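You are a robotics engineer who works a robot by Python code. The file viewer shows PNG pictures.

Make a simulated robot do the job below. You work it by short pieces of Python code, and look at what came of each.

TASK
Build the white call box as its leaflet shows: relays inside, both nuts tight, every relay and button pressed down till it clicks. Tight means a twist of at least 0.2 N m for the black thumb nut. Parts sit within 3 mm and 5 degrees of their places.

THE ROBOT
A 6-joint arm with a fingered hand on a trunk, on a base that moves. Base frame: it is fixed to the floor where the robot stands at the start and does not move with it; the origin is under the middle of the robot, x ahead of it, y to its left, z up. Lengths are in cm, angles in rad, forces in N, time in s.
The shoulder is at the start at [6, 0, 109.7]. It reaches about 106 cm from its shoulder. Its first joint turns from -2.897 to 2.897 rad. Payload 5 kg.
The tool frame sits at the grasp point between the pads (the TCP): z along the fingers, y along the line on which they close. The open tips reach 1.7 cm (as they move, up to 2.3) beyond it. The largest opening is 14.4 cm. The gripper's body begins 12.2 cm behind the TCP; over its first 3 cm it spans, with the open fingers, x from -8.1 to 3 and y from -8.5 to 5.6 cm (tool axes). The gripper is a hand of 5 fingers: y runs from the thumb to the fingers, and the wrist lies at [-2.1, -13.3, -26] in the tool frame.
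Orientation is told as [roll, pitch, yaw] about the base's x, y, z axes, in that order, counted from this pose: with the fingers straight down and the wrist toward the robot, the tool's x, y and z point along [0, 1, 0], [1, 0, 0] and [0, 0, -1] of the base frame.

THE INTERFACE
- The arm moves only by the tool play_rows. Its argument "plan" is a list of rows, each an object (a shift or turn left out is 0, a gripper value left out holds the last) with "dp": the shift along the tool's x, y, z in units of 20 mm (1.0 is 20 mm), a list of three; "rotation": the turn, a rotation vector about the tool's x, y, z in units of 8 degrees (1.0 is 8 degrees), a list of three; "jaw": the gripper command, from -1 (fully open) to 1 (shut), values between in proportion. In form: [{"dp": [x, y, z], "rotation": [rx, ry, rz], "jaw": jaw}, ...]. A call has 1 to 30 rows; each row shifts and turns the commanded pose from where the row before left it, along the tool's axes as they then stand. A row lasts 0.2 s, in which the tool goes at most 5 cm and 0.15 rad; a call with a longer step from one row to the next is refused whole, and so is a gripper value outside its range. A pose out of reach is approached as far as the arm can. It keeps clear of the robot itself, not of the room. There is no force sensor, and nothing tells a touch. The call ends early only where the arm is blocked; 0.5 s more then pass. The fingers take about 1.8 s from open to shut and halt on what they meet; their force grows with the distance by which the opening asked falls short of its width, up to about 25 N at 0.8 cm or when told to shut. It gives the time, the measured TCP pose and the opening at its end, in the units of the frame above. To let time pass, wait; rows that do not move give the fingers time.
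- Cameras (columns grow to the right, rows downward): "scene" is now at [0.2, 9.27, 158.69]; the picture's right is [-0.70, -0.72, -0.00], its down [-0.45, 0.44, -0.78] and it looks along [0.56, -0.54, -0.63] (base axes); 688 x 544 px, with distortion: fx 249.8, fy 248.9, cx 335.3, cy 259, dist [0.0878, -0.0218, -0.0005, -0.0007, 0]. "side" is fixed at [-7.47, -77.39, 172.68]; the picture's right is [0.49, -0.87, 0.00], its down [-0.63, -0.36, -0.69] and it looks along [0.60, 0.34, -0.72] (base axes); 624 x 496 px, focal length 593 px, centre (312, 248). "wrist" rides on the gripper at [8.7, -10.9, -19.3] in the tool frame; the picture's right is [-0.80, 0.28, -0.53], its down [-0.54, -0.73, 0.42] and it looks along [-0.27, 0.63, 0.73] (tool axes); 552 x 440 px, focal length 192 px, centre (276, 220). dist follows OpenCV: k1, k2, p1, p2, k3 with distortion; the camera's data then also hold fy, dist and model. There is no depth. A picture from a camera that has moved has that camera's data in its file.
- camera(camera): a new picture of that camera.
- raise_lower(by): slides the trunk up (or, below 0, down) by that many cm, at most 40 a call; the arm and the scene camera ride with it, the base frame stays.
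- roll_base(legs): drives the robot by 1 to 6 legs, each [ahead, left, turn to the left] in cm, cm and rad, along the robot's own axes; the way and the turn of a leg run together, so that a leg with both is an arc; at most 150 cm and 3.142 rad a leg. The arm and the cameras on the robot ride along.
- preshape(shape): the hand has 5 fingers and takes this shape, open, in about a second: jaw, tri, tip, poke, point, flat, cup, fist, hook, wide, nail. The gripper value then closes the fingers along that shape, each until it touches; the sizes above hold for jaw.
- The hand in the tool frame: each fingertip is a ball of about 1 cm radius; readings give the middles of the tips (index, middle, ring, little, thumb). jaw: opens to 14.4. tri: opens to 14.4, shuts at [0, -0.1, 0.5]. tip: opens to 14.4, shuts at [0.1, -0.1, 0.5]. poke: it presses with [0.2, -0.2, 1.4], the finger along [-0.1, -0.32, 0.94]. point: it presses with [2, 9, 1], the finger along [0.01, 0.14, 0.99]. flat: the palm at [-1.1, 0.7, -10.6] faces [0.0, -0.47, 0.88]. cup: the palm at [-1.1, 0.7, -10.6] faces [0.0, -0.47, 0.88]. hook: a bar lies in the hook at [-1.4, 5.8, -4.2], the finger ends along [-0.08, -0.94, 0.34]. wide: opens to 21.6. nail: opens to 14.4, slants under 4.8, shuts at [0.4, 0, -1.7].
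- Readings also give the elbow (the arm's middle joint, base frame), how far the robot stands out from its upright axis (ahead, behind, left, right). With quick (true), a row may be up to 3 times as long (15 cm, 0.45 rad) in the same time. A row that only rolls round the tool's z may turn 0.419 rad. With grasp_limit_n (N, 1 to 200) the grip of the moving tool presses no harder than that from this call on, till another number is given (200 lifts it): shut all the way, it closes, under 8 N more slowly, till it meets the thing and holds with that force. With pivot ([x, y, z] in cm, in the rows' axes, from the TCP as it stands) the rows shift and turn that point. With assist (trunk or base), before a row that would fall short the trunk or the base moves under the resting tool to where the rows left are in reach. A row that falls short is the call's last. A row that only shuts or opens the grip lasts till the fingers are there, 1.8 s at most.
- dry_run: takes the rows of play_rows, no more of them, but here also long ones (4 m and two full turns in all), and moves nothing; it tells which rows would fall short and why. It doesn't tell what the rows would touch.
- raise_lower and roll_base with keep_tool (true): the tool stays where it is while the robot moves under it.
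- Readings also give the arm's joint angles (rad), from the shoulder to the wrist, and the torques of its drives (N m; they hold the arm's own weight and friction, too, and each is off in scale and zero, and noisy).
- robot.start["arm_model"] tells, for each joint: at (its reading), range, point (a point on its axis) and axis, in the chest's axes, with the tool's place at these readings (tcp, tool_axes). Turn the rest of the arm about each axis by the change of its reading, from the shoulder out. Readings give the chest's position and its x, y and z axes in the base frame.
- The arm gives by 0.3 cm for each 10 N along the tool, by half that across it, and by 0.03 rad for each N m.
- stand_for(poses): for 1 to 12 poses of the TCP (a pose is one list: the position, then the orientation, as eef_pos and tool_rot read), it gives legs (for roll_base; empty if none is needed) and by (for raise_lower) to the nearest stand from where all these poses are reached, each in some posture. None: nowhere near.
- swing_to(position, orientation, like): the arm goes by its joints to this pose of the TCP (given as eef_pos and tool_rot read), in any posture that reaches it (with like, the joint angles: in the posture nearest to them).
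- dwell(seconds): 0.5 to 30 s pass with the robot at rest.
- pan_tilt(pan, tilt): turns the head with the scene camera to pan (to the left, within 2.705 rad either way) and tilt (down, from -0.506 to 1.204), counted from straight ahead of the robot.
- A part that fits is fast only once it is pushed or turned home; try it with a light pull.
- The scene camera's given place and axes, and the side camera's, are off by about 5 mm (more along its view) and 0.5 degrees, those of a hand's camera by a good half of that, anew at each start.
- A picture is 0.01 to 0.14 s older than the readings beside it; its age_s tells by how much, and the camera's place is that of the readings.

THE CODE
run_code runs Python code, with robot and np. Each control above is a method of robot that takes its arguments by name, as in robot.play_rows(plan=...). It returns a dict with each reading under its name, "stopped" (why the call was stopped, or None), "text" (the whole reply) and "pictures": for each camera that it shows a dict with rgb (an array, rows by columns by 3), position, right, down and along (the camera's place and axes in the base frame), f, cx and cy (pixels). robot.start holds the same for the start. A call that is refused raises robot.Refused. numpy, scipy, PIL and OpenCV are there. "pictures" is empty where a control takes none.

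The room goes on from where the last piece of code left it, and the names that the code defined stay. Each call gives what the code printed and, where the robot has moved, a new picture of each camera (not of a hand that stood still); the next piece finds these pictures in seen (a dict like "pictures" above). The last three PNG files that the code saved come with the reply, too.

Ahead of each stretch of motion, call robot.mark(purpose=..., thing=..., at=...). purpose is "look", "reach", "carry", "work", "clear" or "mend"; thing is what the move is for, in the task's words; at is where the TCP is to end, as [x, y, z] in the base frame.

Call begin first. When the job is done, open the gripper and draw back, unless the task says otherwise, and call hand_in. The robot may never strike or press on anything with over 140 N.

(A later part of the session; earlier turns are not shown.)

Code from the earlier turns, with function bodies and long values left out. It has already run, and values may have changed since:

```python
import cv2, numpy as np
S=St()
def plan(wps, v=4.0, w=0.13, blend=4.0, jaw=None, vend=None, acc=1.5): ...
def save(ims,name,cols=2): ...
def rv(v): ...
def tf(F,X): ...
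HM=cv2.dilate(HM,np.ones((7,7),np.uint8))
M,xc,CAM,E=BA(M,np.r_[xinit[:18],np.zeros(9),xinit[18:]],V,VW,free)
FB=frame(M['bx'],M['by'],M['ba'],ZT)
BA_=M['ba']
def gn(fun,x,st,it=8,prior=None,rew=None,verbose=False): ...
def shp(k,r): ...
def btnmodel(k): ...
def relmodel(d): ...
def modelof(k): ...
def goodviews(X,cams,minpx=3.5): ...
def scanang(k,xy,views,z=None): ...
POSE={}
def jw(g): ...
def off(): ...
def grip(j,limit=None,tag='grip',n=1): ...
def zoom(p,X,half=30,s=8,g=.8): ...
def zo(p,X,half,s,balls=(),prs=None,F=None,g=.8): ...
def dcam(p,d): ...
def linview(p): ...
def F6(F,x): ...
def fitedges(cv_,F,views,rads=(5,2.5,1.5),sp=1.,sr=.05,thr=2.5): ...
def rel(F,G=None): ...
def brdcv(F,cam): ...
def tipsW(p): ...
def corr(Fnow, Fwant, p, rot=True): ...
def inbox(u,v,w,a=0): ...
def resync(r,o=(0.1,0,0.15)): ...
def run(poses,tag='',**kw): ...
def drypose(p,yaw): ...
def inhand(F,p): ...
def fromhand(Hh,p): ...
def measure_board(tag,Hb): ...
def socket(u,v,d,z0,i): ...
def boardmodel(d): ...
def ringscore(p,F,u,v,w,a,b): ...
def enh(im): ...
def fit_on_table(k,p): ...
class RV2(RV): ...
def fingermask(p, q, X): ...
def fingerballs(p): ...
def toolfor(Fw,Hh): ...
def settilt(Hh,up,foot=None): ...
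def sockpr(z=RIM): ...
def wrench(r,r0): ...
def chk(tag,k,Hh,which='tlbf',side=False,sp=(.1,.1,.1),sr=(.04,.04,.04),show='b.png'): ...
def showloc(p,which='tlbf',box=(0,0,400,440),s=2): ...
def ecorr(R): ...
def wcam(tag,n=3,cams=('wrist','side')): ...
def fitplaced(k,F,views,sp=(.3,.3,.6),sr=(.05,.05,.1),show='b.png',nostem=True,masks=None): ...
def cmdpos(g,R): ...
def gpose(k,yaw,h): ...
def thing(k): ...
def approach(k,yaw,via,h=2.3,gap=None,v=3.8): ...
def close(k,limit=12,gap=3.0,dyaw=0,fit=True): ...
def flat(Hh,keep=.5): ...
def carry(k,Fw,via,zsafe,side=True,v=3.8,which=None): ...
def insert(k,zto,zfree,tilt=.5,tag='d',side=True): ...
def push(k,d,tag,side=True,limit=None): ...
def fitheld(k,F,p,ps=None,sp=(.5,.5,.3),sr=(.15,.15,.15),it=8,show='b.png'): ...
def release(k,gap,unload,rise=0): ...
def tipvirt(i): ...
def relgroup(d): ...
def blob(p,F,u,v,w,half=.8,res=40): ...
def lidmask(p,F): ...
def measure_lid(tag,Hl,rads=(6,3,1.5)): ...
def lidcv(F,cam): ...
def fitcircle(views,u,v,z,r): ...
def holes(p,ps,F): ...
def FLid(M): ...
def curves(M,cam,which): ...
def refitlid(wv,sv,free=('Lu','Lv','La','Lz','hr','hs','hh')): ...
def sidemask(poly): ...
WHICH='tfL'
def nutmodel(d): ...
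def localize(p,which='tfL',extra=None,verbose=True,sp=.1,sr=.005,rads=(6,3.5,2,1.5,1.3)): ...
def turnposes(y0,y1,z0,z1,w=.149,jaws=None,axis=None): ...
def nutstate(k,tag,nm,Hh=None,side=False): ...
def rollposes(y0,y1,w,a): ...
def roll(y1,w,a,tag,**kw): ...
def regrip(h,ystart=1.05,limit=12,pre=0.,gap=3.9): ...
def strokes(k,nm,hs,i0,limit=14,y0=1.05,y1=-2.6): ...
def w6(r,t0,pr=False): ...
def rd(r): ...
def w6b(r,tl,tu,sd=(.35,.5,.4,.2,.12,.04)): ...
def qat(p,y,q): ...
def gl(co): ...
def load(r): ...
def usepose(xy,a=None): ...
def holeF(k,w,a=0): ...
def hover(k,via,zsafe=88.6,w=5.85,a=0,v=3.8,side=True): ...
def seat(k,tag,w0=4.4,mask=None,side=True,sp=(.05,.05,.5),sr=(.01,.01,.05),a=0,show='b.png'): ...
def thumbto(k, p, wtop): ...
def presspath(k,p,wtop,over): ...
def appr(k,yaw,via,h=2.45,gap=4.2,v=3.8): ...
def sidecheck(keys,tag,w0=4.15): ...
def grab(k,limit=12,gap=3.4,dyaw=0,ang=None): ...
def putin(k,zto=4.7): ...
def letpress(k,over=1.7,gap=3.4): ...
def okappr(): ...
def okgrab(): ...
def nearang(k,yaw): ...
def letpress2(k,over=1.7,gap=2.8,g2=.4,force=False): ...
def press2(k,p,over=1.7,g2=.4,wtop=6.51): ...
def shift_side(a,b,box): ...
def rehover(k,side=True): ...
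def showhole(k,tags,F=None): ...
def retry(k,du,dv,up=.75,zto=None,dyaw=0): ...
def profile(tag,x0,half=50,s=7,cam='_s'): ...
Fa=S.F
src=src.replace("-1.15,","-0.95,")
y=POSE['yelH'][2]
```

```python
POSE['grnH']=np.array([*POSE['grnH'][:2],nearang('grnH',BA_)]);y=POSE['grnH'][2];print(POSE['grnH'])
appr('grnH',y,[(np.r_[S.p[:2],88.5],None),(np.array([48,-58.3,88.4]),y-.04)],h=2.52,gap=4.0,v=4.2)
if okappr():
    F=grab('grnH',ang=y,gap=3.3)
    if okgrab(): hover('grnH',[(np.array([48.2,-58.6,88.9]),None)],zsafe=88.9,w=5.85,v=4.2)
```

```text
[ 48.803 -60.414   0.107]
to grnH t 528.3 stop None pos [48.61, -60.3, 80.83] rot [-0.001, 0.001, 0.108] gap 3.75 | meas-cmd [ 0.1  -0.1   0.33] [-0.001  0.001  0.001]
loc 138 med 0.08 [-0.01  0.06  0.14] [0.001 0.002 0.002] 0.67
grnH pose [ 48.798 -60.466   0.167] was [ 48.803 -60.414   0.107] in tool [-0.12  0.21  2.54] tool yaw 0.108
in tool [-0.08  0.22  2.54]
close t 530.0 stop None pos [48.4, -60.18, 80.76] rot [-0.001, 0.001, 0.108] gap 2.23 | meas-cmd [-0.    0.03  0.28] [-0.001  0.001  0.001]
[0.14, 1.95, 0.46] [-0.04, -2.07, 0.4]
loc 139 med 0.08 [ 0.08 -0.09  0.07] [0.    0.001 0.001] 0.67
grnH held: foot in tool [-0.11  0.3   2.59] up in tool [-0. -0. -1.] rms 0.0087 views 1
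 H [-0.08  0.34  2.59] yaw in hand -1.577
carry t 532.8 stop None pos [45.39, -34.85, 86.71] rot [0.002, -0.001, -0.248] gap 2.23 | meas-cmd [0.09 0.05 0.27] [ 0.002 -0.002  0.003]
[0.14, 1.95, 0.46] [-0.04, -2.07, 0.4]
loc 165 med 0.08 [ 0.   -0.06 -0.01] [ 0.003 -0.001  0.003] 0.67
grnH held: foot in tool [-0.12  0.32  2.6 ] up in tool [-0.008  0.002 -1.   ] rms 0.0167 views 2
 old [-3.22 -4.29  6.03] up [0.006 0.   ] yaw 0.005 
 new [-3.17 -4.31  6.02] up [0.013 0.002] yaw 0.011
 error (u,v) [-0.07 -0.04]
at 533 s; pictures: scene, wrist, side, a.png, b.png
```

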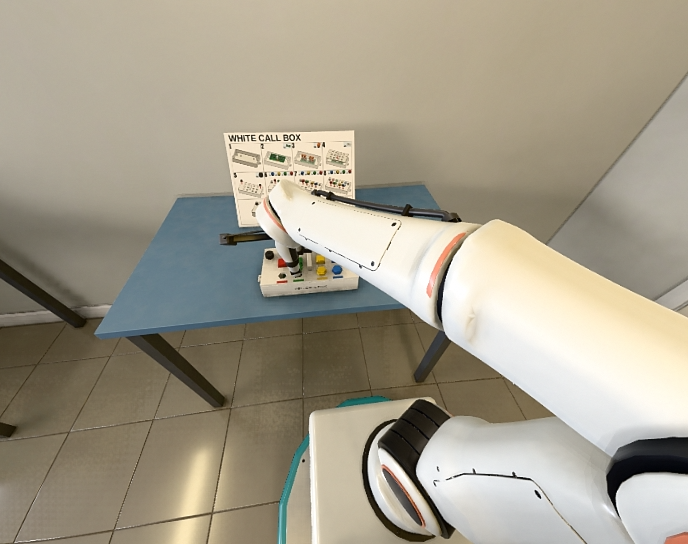

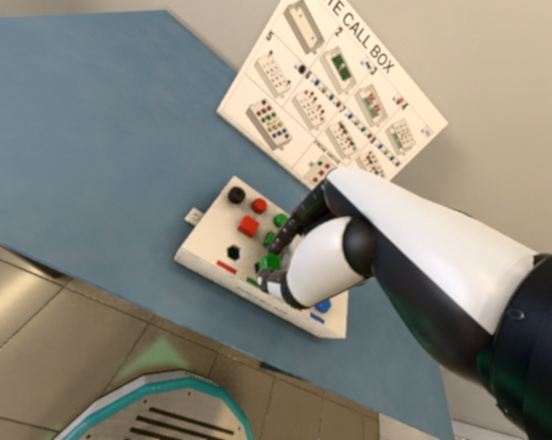

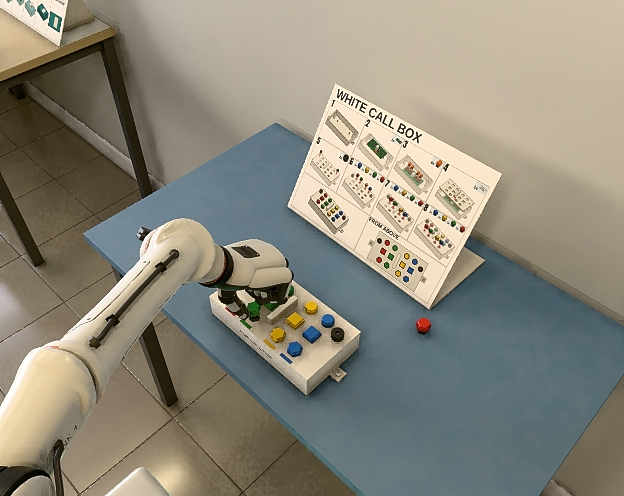

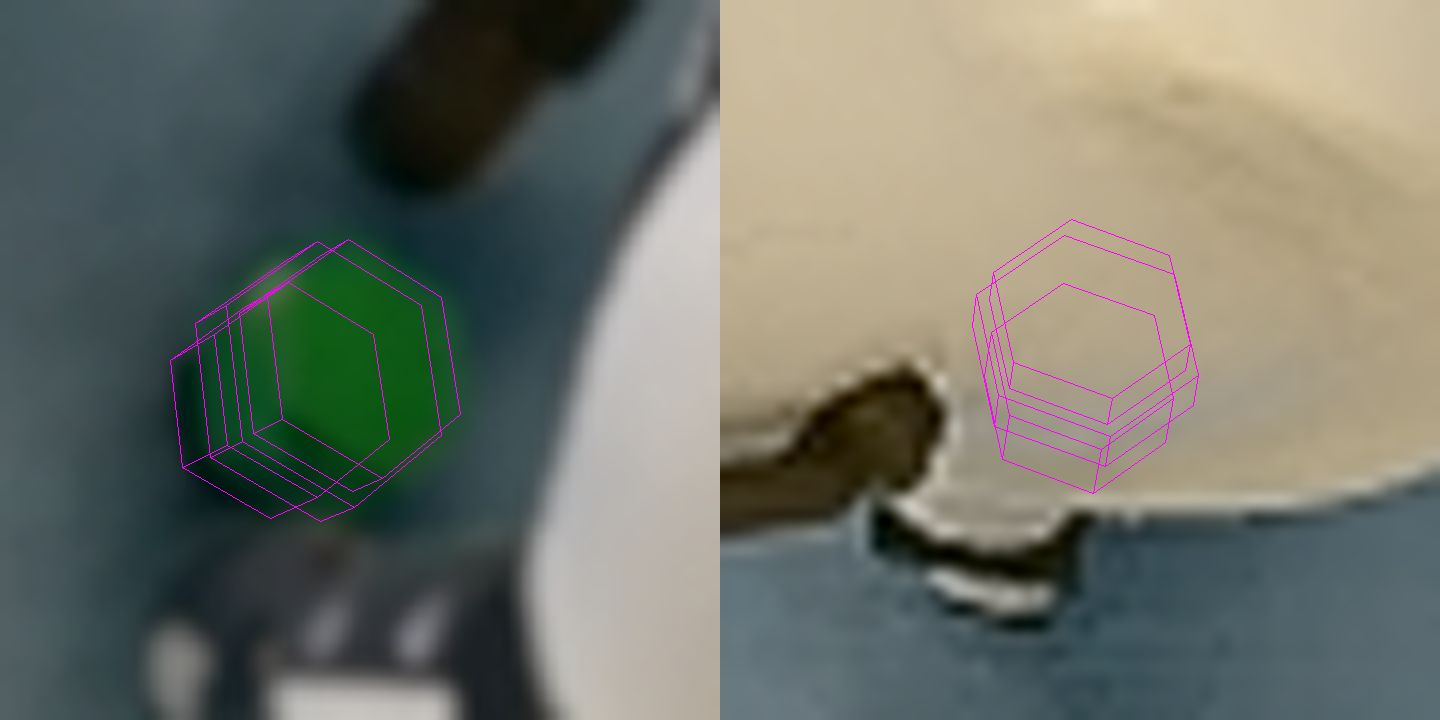

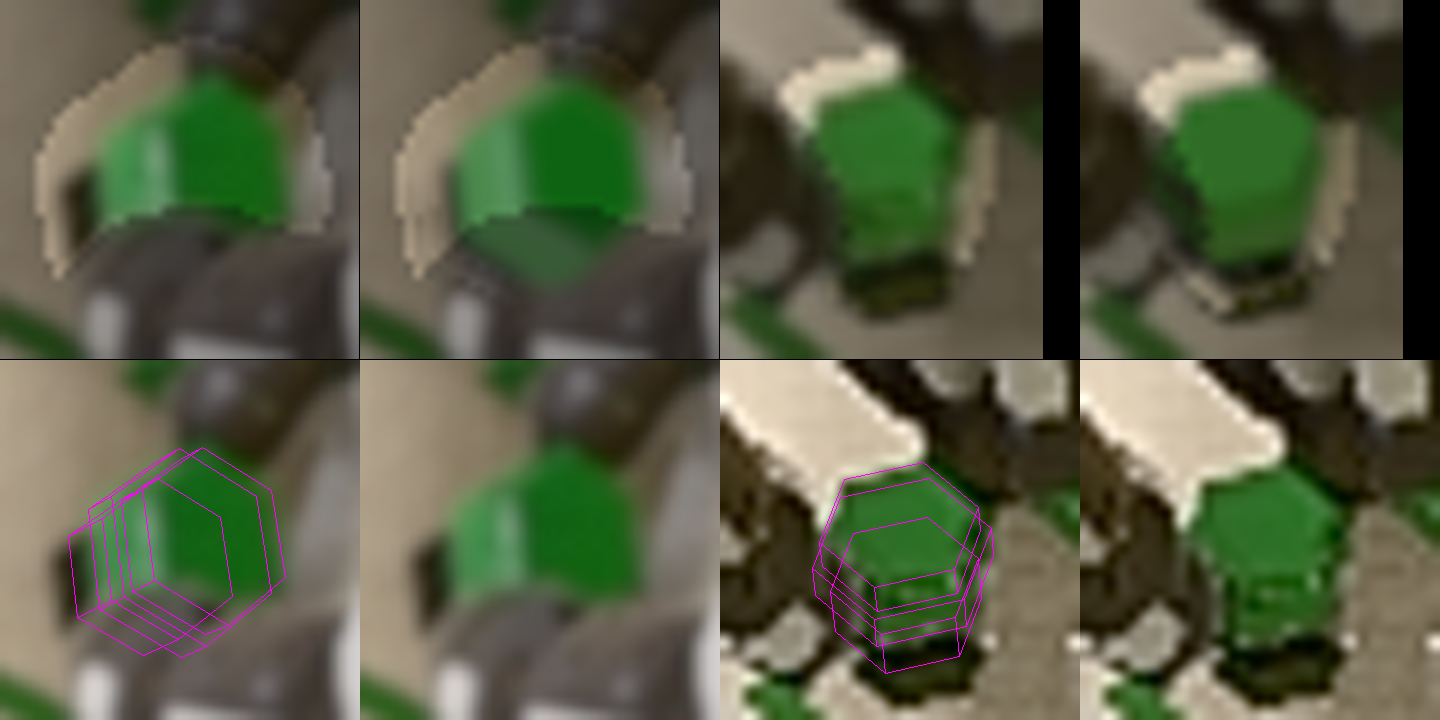

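```python
S.F=(S.F[0],S.F[1]+FB[0]@[0,.02,0])
if putin('grnH',4.68): letpress2('grnH',gap=3.15)
```

```text
insert t 534.4 stop None pos [45.34, -35.05, 85.48] rot [0.004, 0.002, -0.265] gap 2.23 | meas-cmd [ 0.04 -0.08  0.39] [ 0.005  0.001 -0.003]
F [ 0.5  0.1 -0.3] [0.14, 1.95, 0.46]
loc 143 med 0.09 [-0.12 -0.13 -0.01] [0.002 0.    0.001] 0.62
grnH held: foot in tool [-0.09  0.34  2.52] up in tool [-0.027 -0.019 -0.999] rms 0.0154 views 2
 old [-3.1  -4.27  4.62] up [0.012 0.003] yaw -0.007 
 new [-3.13 -4.26  4.7 ] up [ 0.032 -0.018] yaw -0.021
inserted -0.3 4.7
open t 535.9 stop None pos [45.41, -34.86, 85.42] rot [0.004, 0.002, -0.264] gap 3.2 | meas-cmd [0.11 0.11 0.33] [ 0.005  0.001 -0.002]
[0.09, 2.2, 0.39] [-0.04, -2.66, 0.42]
loc 142 med 0.08 [-0.12 -0.12 -0.01] [ 0.002 -0.     0.001] 0.64
grnH foot w [4.19, 4.21]
press t 538.8 stop None pos [46.35, -35.18, 86.45] rot [0.012, 0.0, -0.259] gap 0.36 | meas-cmd [0.15 0.11 1.92] [ 0.012 -0.003  0.003]
press force [-4.6 -2.5 26.9] [0.19, 1.17, 0.66] [-0.08, -1.2, 0.44]
loc 163 med 0.09 [-0.09 -0.05  0.08] [ 0.002 -0.     0.002] 0.61
grnH foot w [3.95, 4.05]
thumb tcp z 86.41 (seated: 86.4)
at 539 s; pictures: scene, wrist, side, b.png, c.png, a.png
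```

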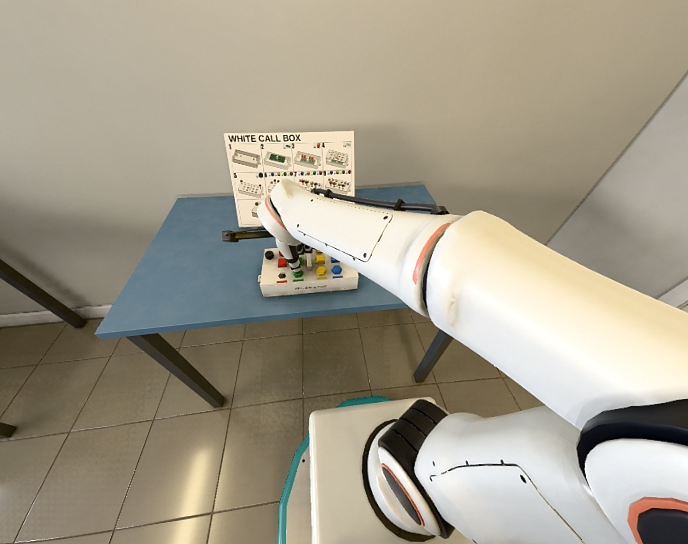

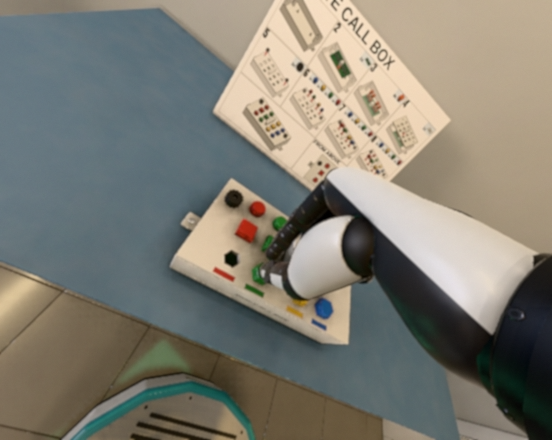

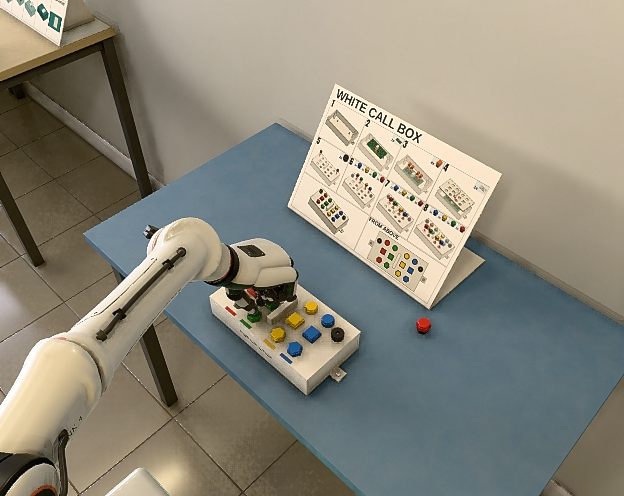

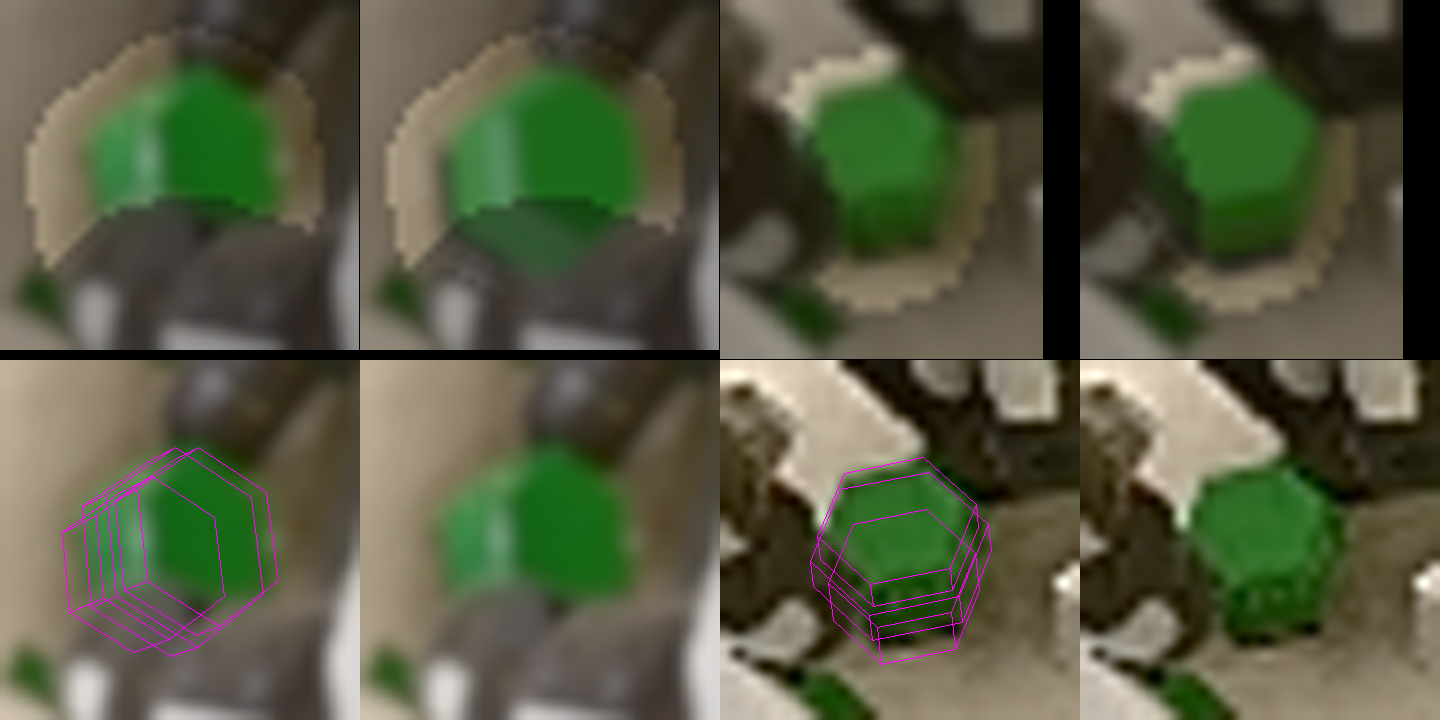

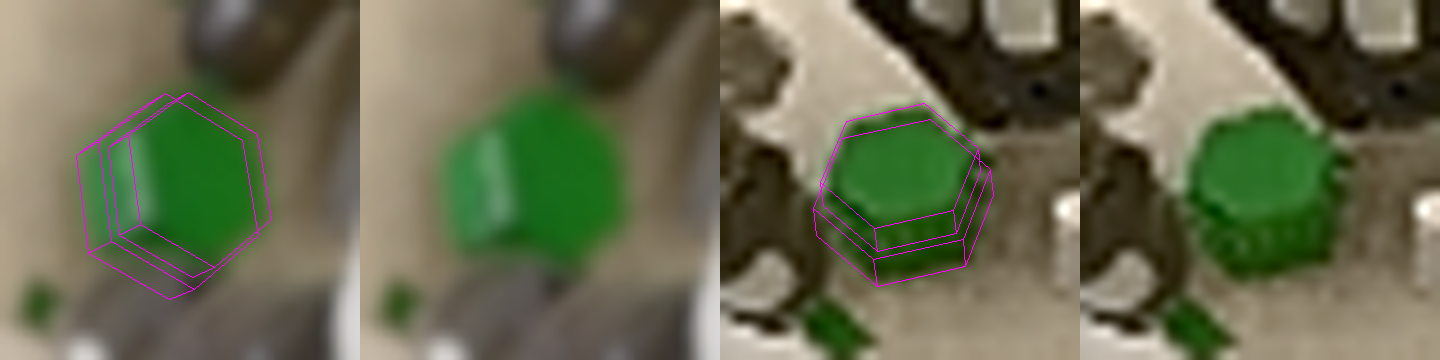

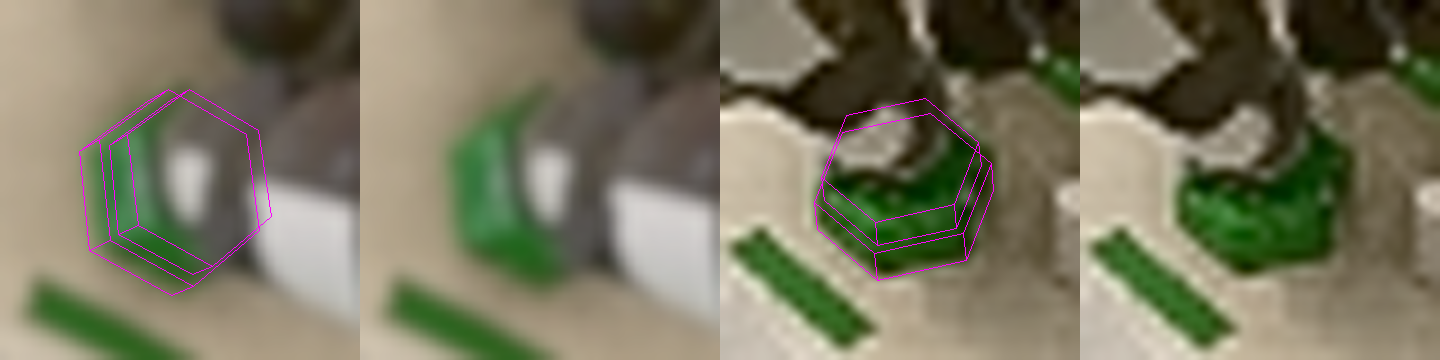

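```python
POSE['redH']=np.array([*POSE['redH'][:2],nearang('redH',BA_)]);y=POSE['redH'][2];print(POSE['redH'])
appr('redH',y,[(np.r_[S.p[:2],88.6],None),(np.array([57,-58.5,88.5]),y-.06)],h=2.52,gap=3.9,v=4.2)
if okappr():
    F=grab('redH',ang=y,gap=3.3)
    if okgrab(): hover('redH',[(np.array([58,-58,88.9]),None)],zsafe=88.9,w=5.85,v=4.2)
print(shift_side('bluSa',max((t_ for t_ in ('redHa','redHc') if t_ in CAM)),(340,85,500,200)))
```

```text
[ 62.143 -62.684   0.21 ]
to redH t 541.9 stop None pos [61.87, -62.52, 80.6] rot [0.004, 0.002, 0.207] gap 3.83 | meas-cmd [ 0.02 -0.06  0.1 ] [ 0.003  0.003 -0.003]
loc 85 med 0.09 [ 0.22 -0.01  0.07] [-0.001 -0.001  0.002] 0.75
redH pose [ 62.204 -62.688   0.249] was [ 62.143 -62.684   0.21 ] in tool [-0.11  0.22  2.5 ] tool yaw 0.209
in tool [-0.1   0.18  2.5 ]
close t 543.7 stop None pos [61.82, -62.61, 80.81] rot [0.002, 0.002, 0.206] gap 2.42 | meas-cmd [ 0.11 -0.11  0.3 ] [ 0.002  0.002 -0.004]
[0.08, 2.1, 0.48] [0.02, -2.02, 0.48]
loc 86 med 0.09 [ 0.07  0.02 -0.04] [-0.002 -0.001  0.001] 0.76
redH held: foot in tool [-0.09  0.52  2.54] up in tool [ 0.001  0.001 -1.   ] rms 0.0139 views 1
 H [-0.06  0.5   2.54] yaw in hand -1.578
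carry t 546.9 stop None pos [46.14, -30.73, 86.7] rot [0.002, -0.002, -0.254] gap 2.36 | meas-cmd [-0.08 -0.01  0.31] [ 0.001 -0.001 -0.004]
[0.08, 2.1, 0.48] [0.02, -2.02, 0.48]
loc 154 med 0.08 [ 0.03 -0.07  0.09] [0. 0. 0.] 0.64
redH held: foot in tool [-0.09  0.5   2.61] up in tool [-0.004  0.006 -1.   ] rms 0.0185 views 2
 old [-7.52 -4.3   6.  ] up [ 0.002 -0.001] yaw -0.003 
 new [-7.5  -4.29  5.94] up [0.007 0.004] yaw 0.022
 error (u,v) [-0.1  -0.02]
[-0. -0.]
at 547 s; pictures: scene, wrist, side, a.png, b.png
```

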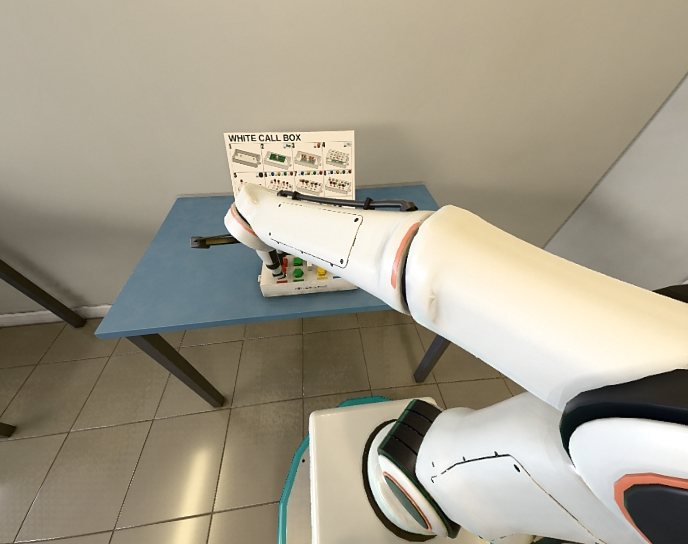

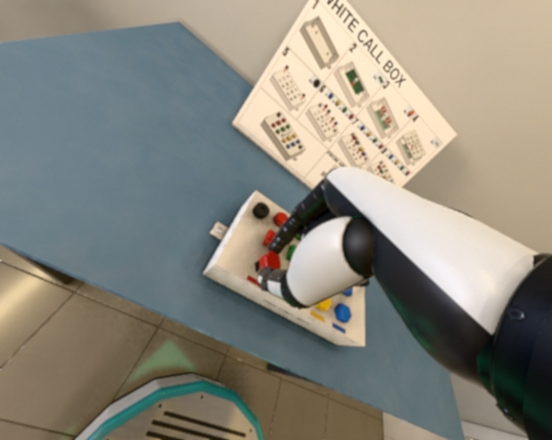

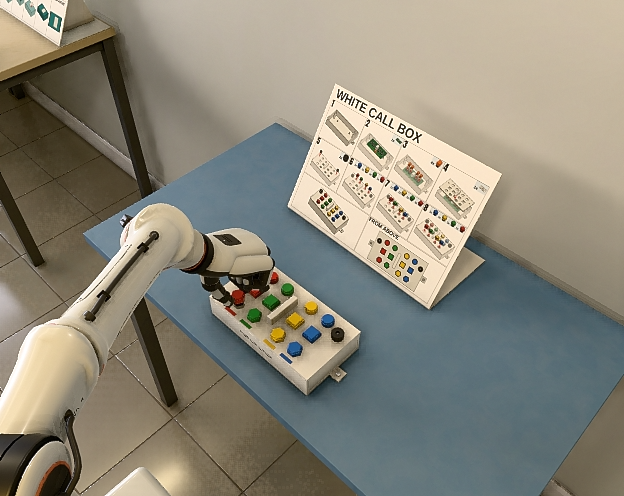

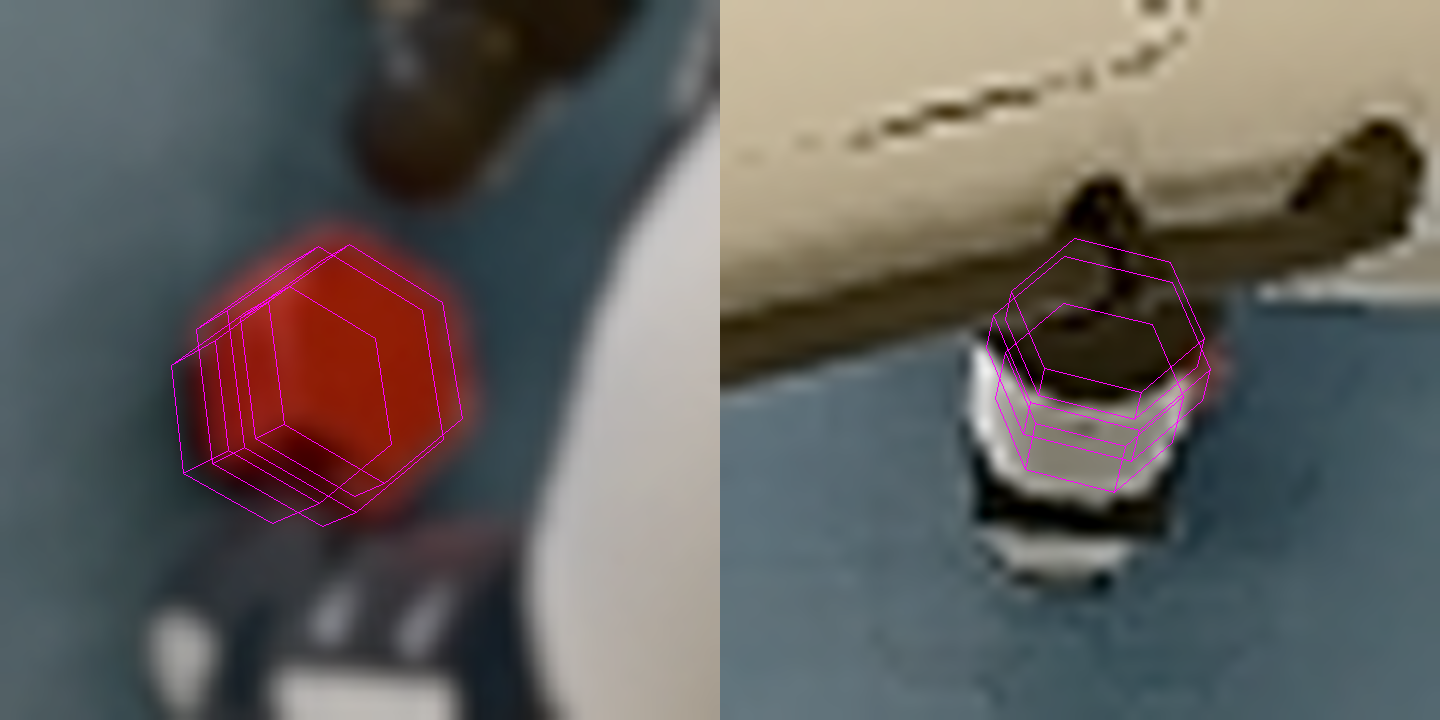

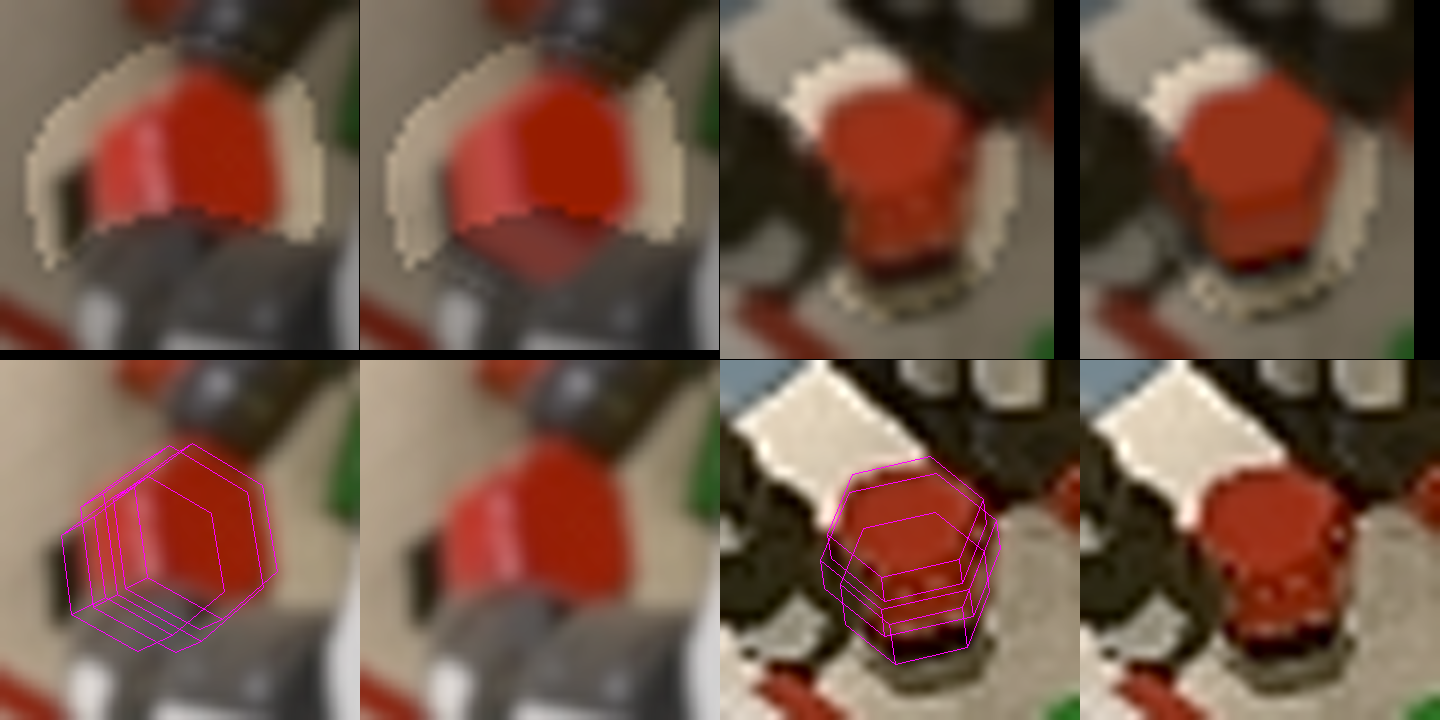

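```python
S.F=(rv([0,0,-.008])@S.F[0],S.F[1]+FB[0]@[0,.02,0])
if putin('redH',4.66): letpress2('redH',gap=3.25)
```

```text
insert t 548.3 stop None pos [46.23, -30.81, 85.44] rot [0.001, -0.002, -0.263] gap 2.36 | meas-cmd [ 0.02 -0.01  0.33] [-0.    -0.001  0.001]
F [-0.9  0.5  0.2] [0.08, 2.1, 0.48]
loc 142 med 0.10 [-0.09 -0.02  0.14] [0.002 0.002 0.001] 0.63
redH held: foot in tool [-0.02  0.49  2.56] up in tool [-0.05   0.009 -0.999] rms 0.0173 views 2
 old [-7.39 -4.26  4.67] up [0.007 0.006] yaw 0.013 
 new [-7.46 -4.27  4.72] up [0.053 0.009] yaw 0.003
inserted 0.2 4.72
open t 549.8 stop None pos [46.21, -30.79, 85.44] rot [0.001, -0.001, -0.265] gap 3.22 | meas-cmd [0.   0.01 0.33] [ 0.     0.    -0.001]
[0.17, 2.38, 0.47] [-0.09, -2.45, 0.38]
loc 142 med 0.10 [-0.03 -0.11  0.12] [-0.     0.001  0.001] 0.64
redH foot w [4.31, 4.23]
press t 552.7 stop None pos [47.46, -30.93, 86.44] rot [0.014, 0.0, -0.263] gap 0.24 | meas-cmd [0.13 0.19 1.97] [ 0.013 -0.002  0.001]
press force [ 0.3 -1.5 23.9] [0.07, 1.22, 0.64] [-0.07, -1.01, 0.36]
loc 158 med 0.09 [-0.07 -0.02  0.01] [0.004 0.001 0.002] 0.67
redH foot w [3.91, 4.05]
thumb tcp z 86.49 (seated: 86.4)
at 553 s; pictures: scene, wrist, side, b.png, c.png, a.png
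```

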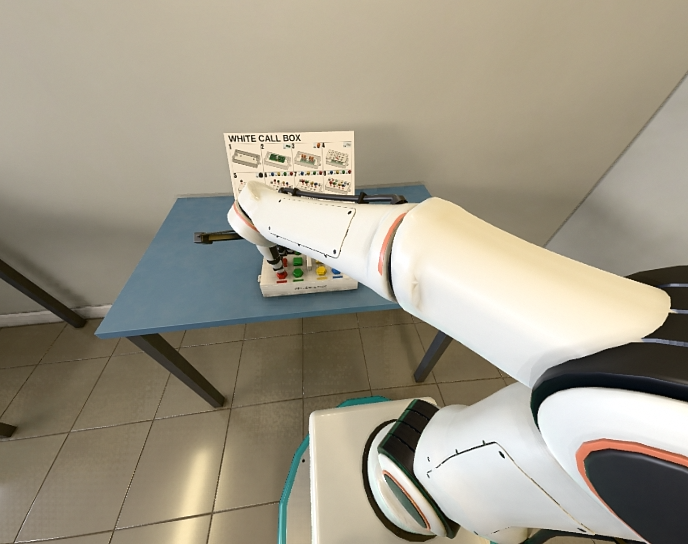

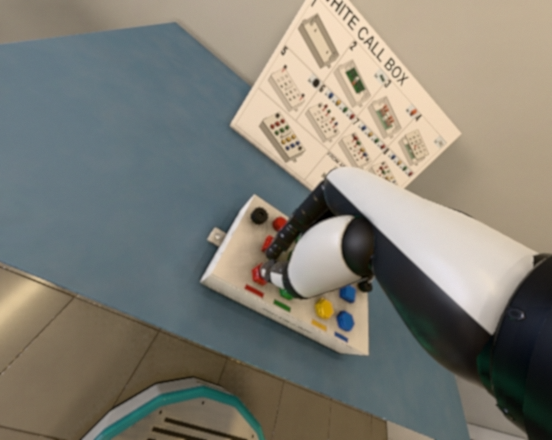

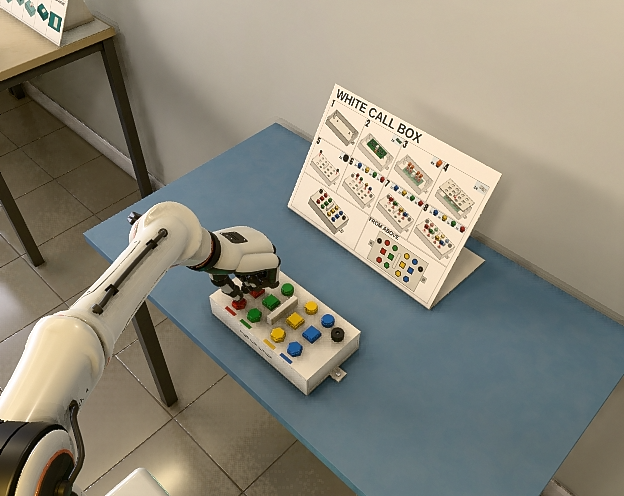

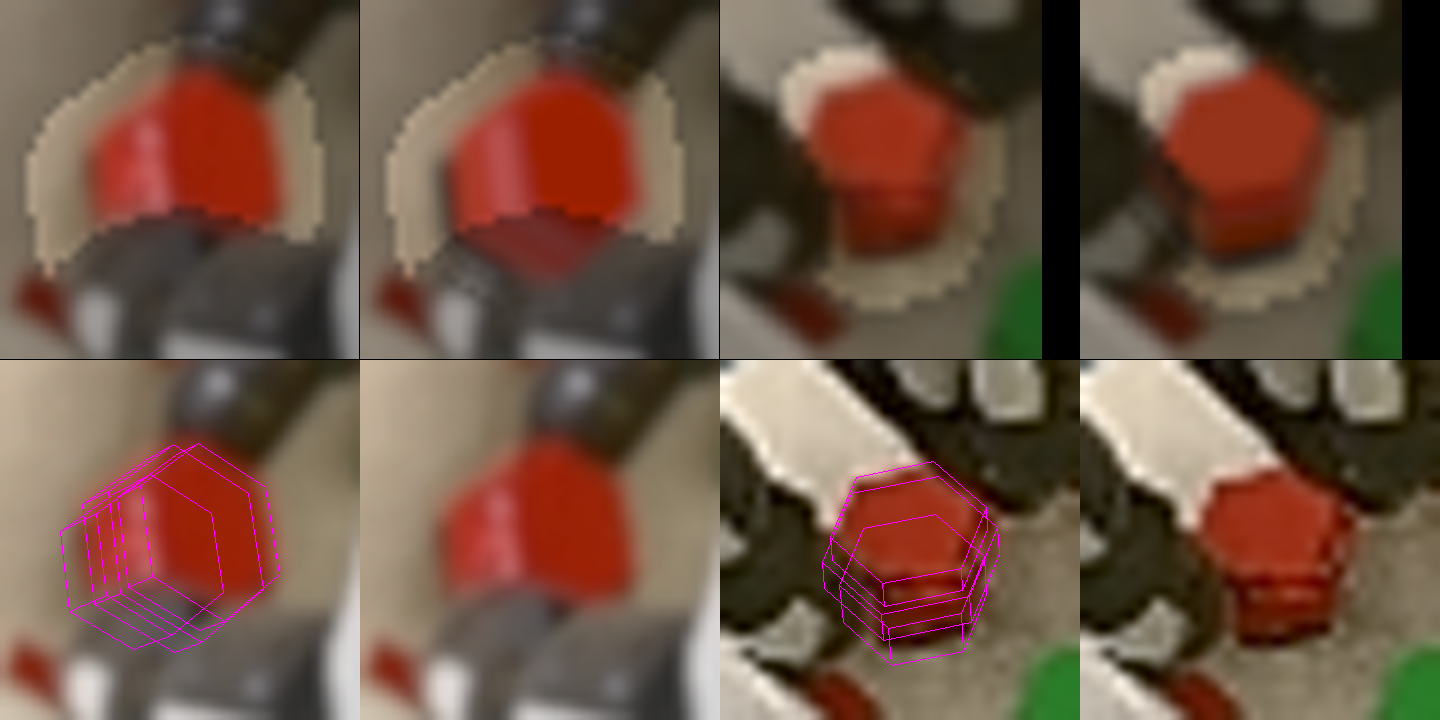

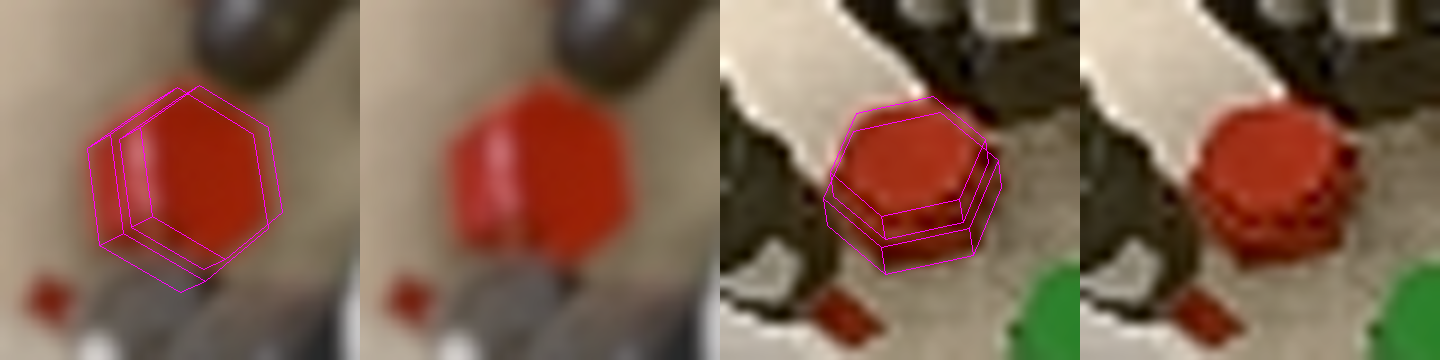

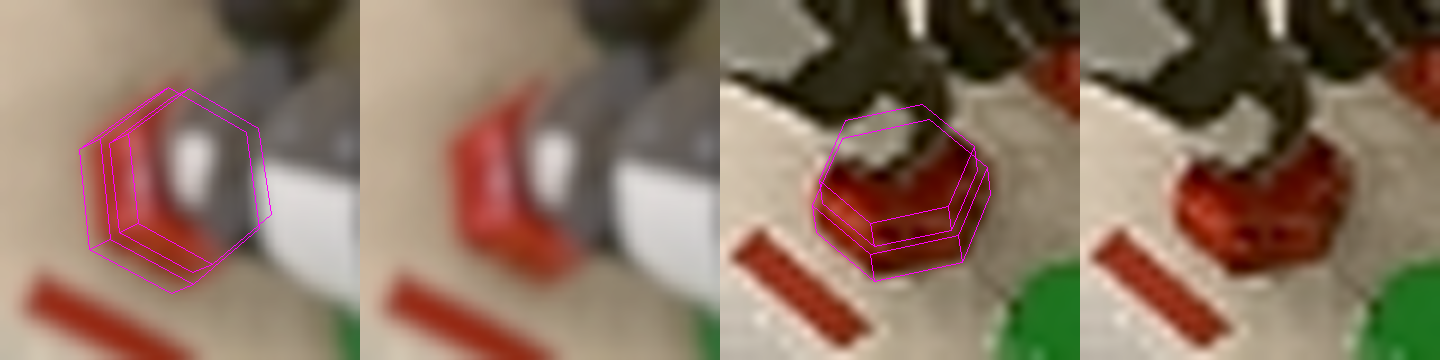

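```python
robot.mark(purpose='clear',thing='white call box',at=[47,-19,100])
ps=plan([(np.r_[S.p[:2],92],None),(np.array([47,-19,100]),BA_)],v=3.8,w=.145,blend=3)
n_=len(ps);ps=[(a,b,None if i<3 else jw(.4)+(-1-jw(.4))*min(1,(i-2)/(n_-3))) for i,(a,b,_) in enumerate(ps)]+[(ps[-1][0],ps[-1][1],-1)]
r=run(ps,'back')
p=wcam('fin');p['mask']=HM;p=localize(p,WHICH);CAM['fin']=p
KEYS=[c1+s1 for s1 in 'RSH' for c1 in ('red','grn','yel','blu')]
q=CAM['fin_s'];ims=[];out={}
for k in KEYS:
    mo_,d_=modelof(k);pr=mo_(d_)[1:];F0=holeF(k,4.1);rr=RV2(q,pr,F0,marg=3);zb=4.15
    for it in range(2):
        rr.setbg(pr,holeF(k,zb),3);zs=zb+np.arange(-.5,.51,.02)/(1+it);cs=[(rr.res(pr,holeF(k,z_))**2).sum() for z_ in zs];zb=float(zs[np.argmin(cs)])
    out[k]=round(zb,2);ims.append(zo(q,tf(F0,[0,0,1.6])[0],15,12,(),pr,F0))
print(out);save(ims,'a.png',cols=4)
save([zoom(q,FB[1]+[0,0,4],88,8,.9)],'b.png',cols=1)
```

```text
back t 555.2 stop None pos [47.05, -18.89, 100.31] rot [0.0, -0.002, -0.262] gap 8.67 | meas-cmd [0.05 0.11 0.31] [-0.001 -0.002 -0.004]
loc 125 med 0.07 [0.06 0.05 0.06] [ 0.001  0.001 -0.002] 0.55
{'redR': 4.12, 'grnR': 4.0, 'yelR': 4.14, 'bluR': 4.17, 'redS': 4.12, 'grnS': 3.91, 'yelS': 4.23, 'bluS': 4.24, 'redH': 4.11, 'grnH': 4.11, 'yelH': 4.11, 'bluH': 4.12}
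at 556 s; pictures: scene, wrist, side, a.png, b.png
```

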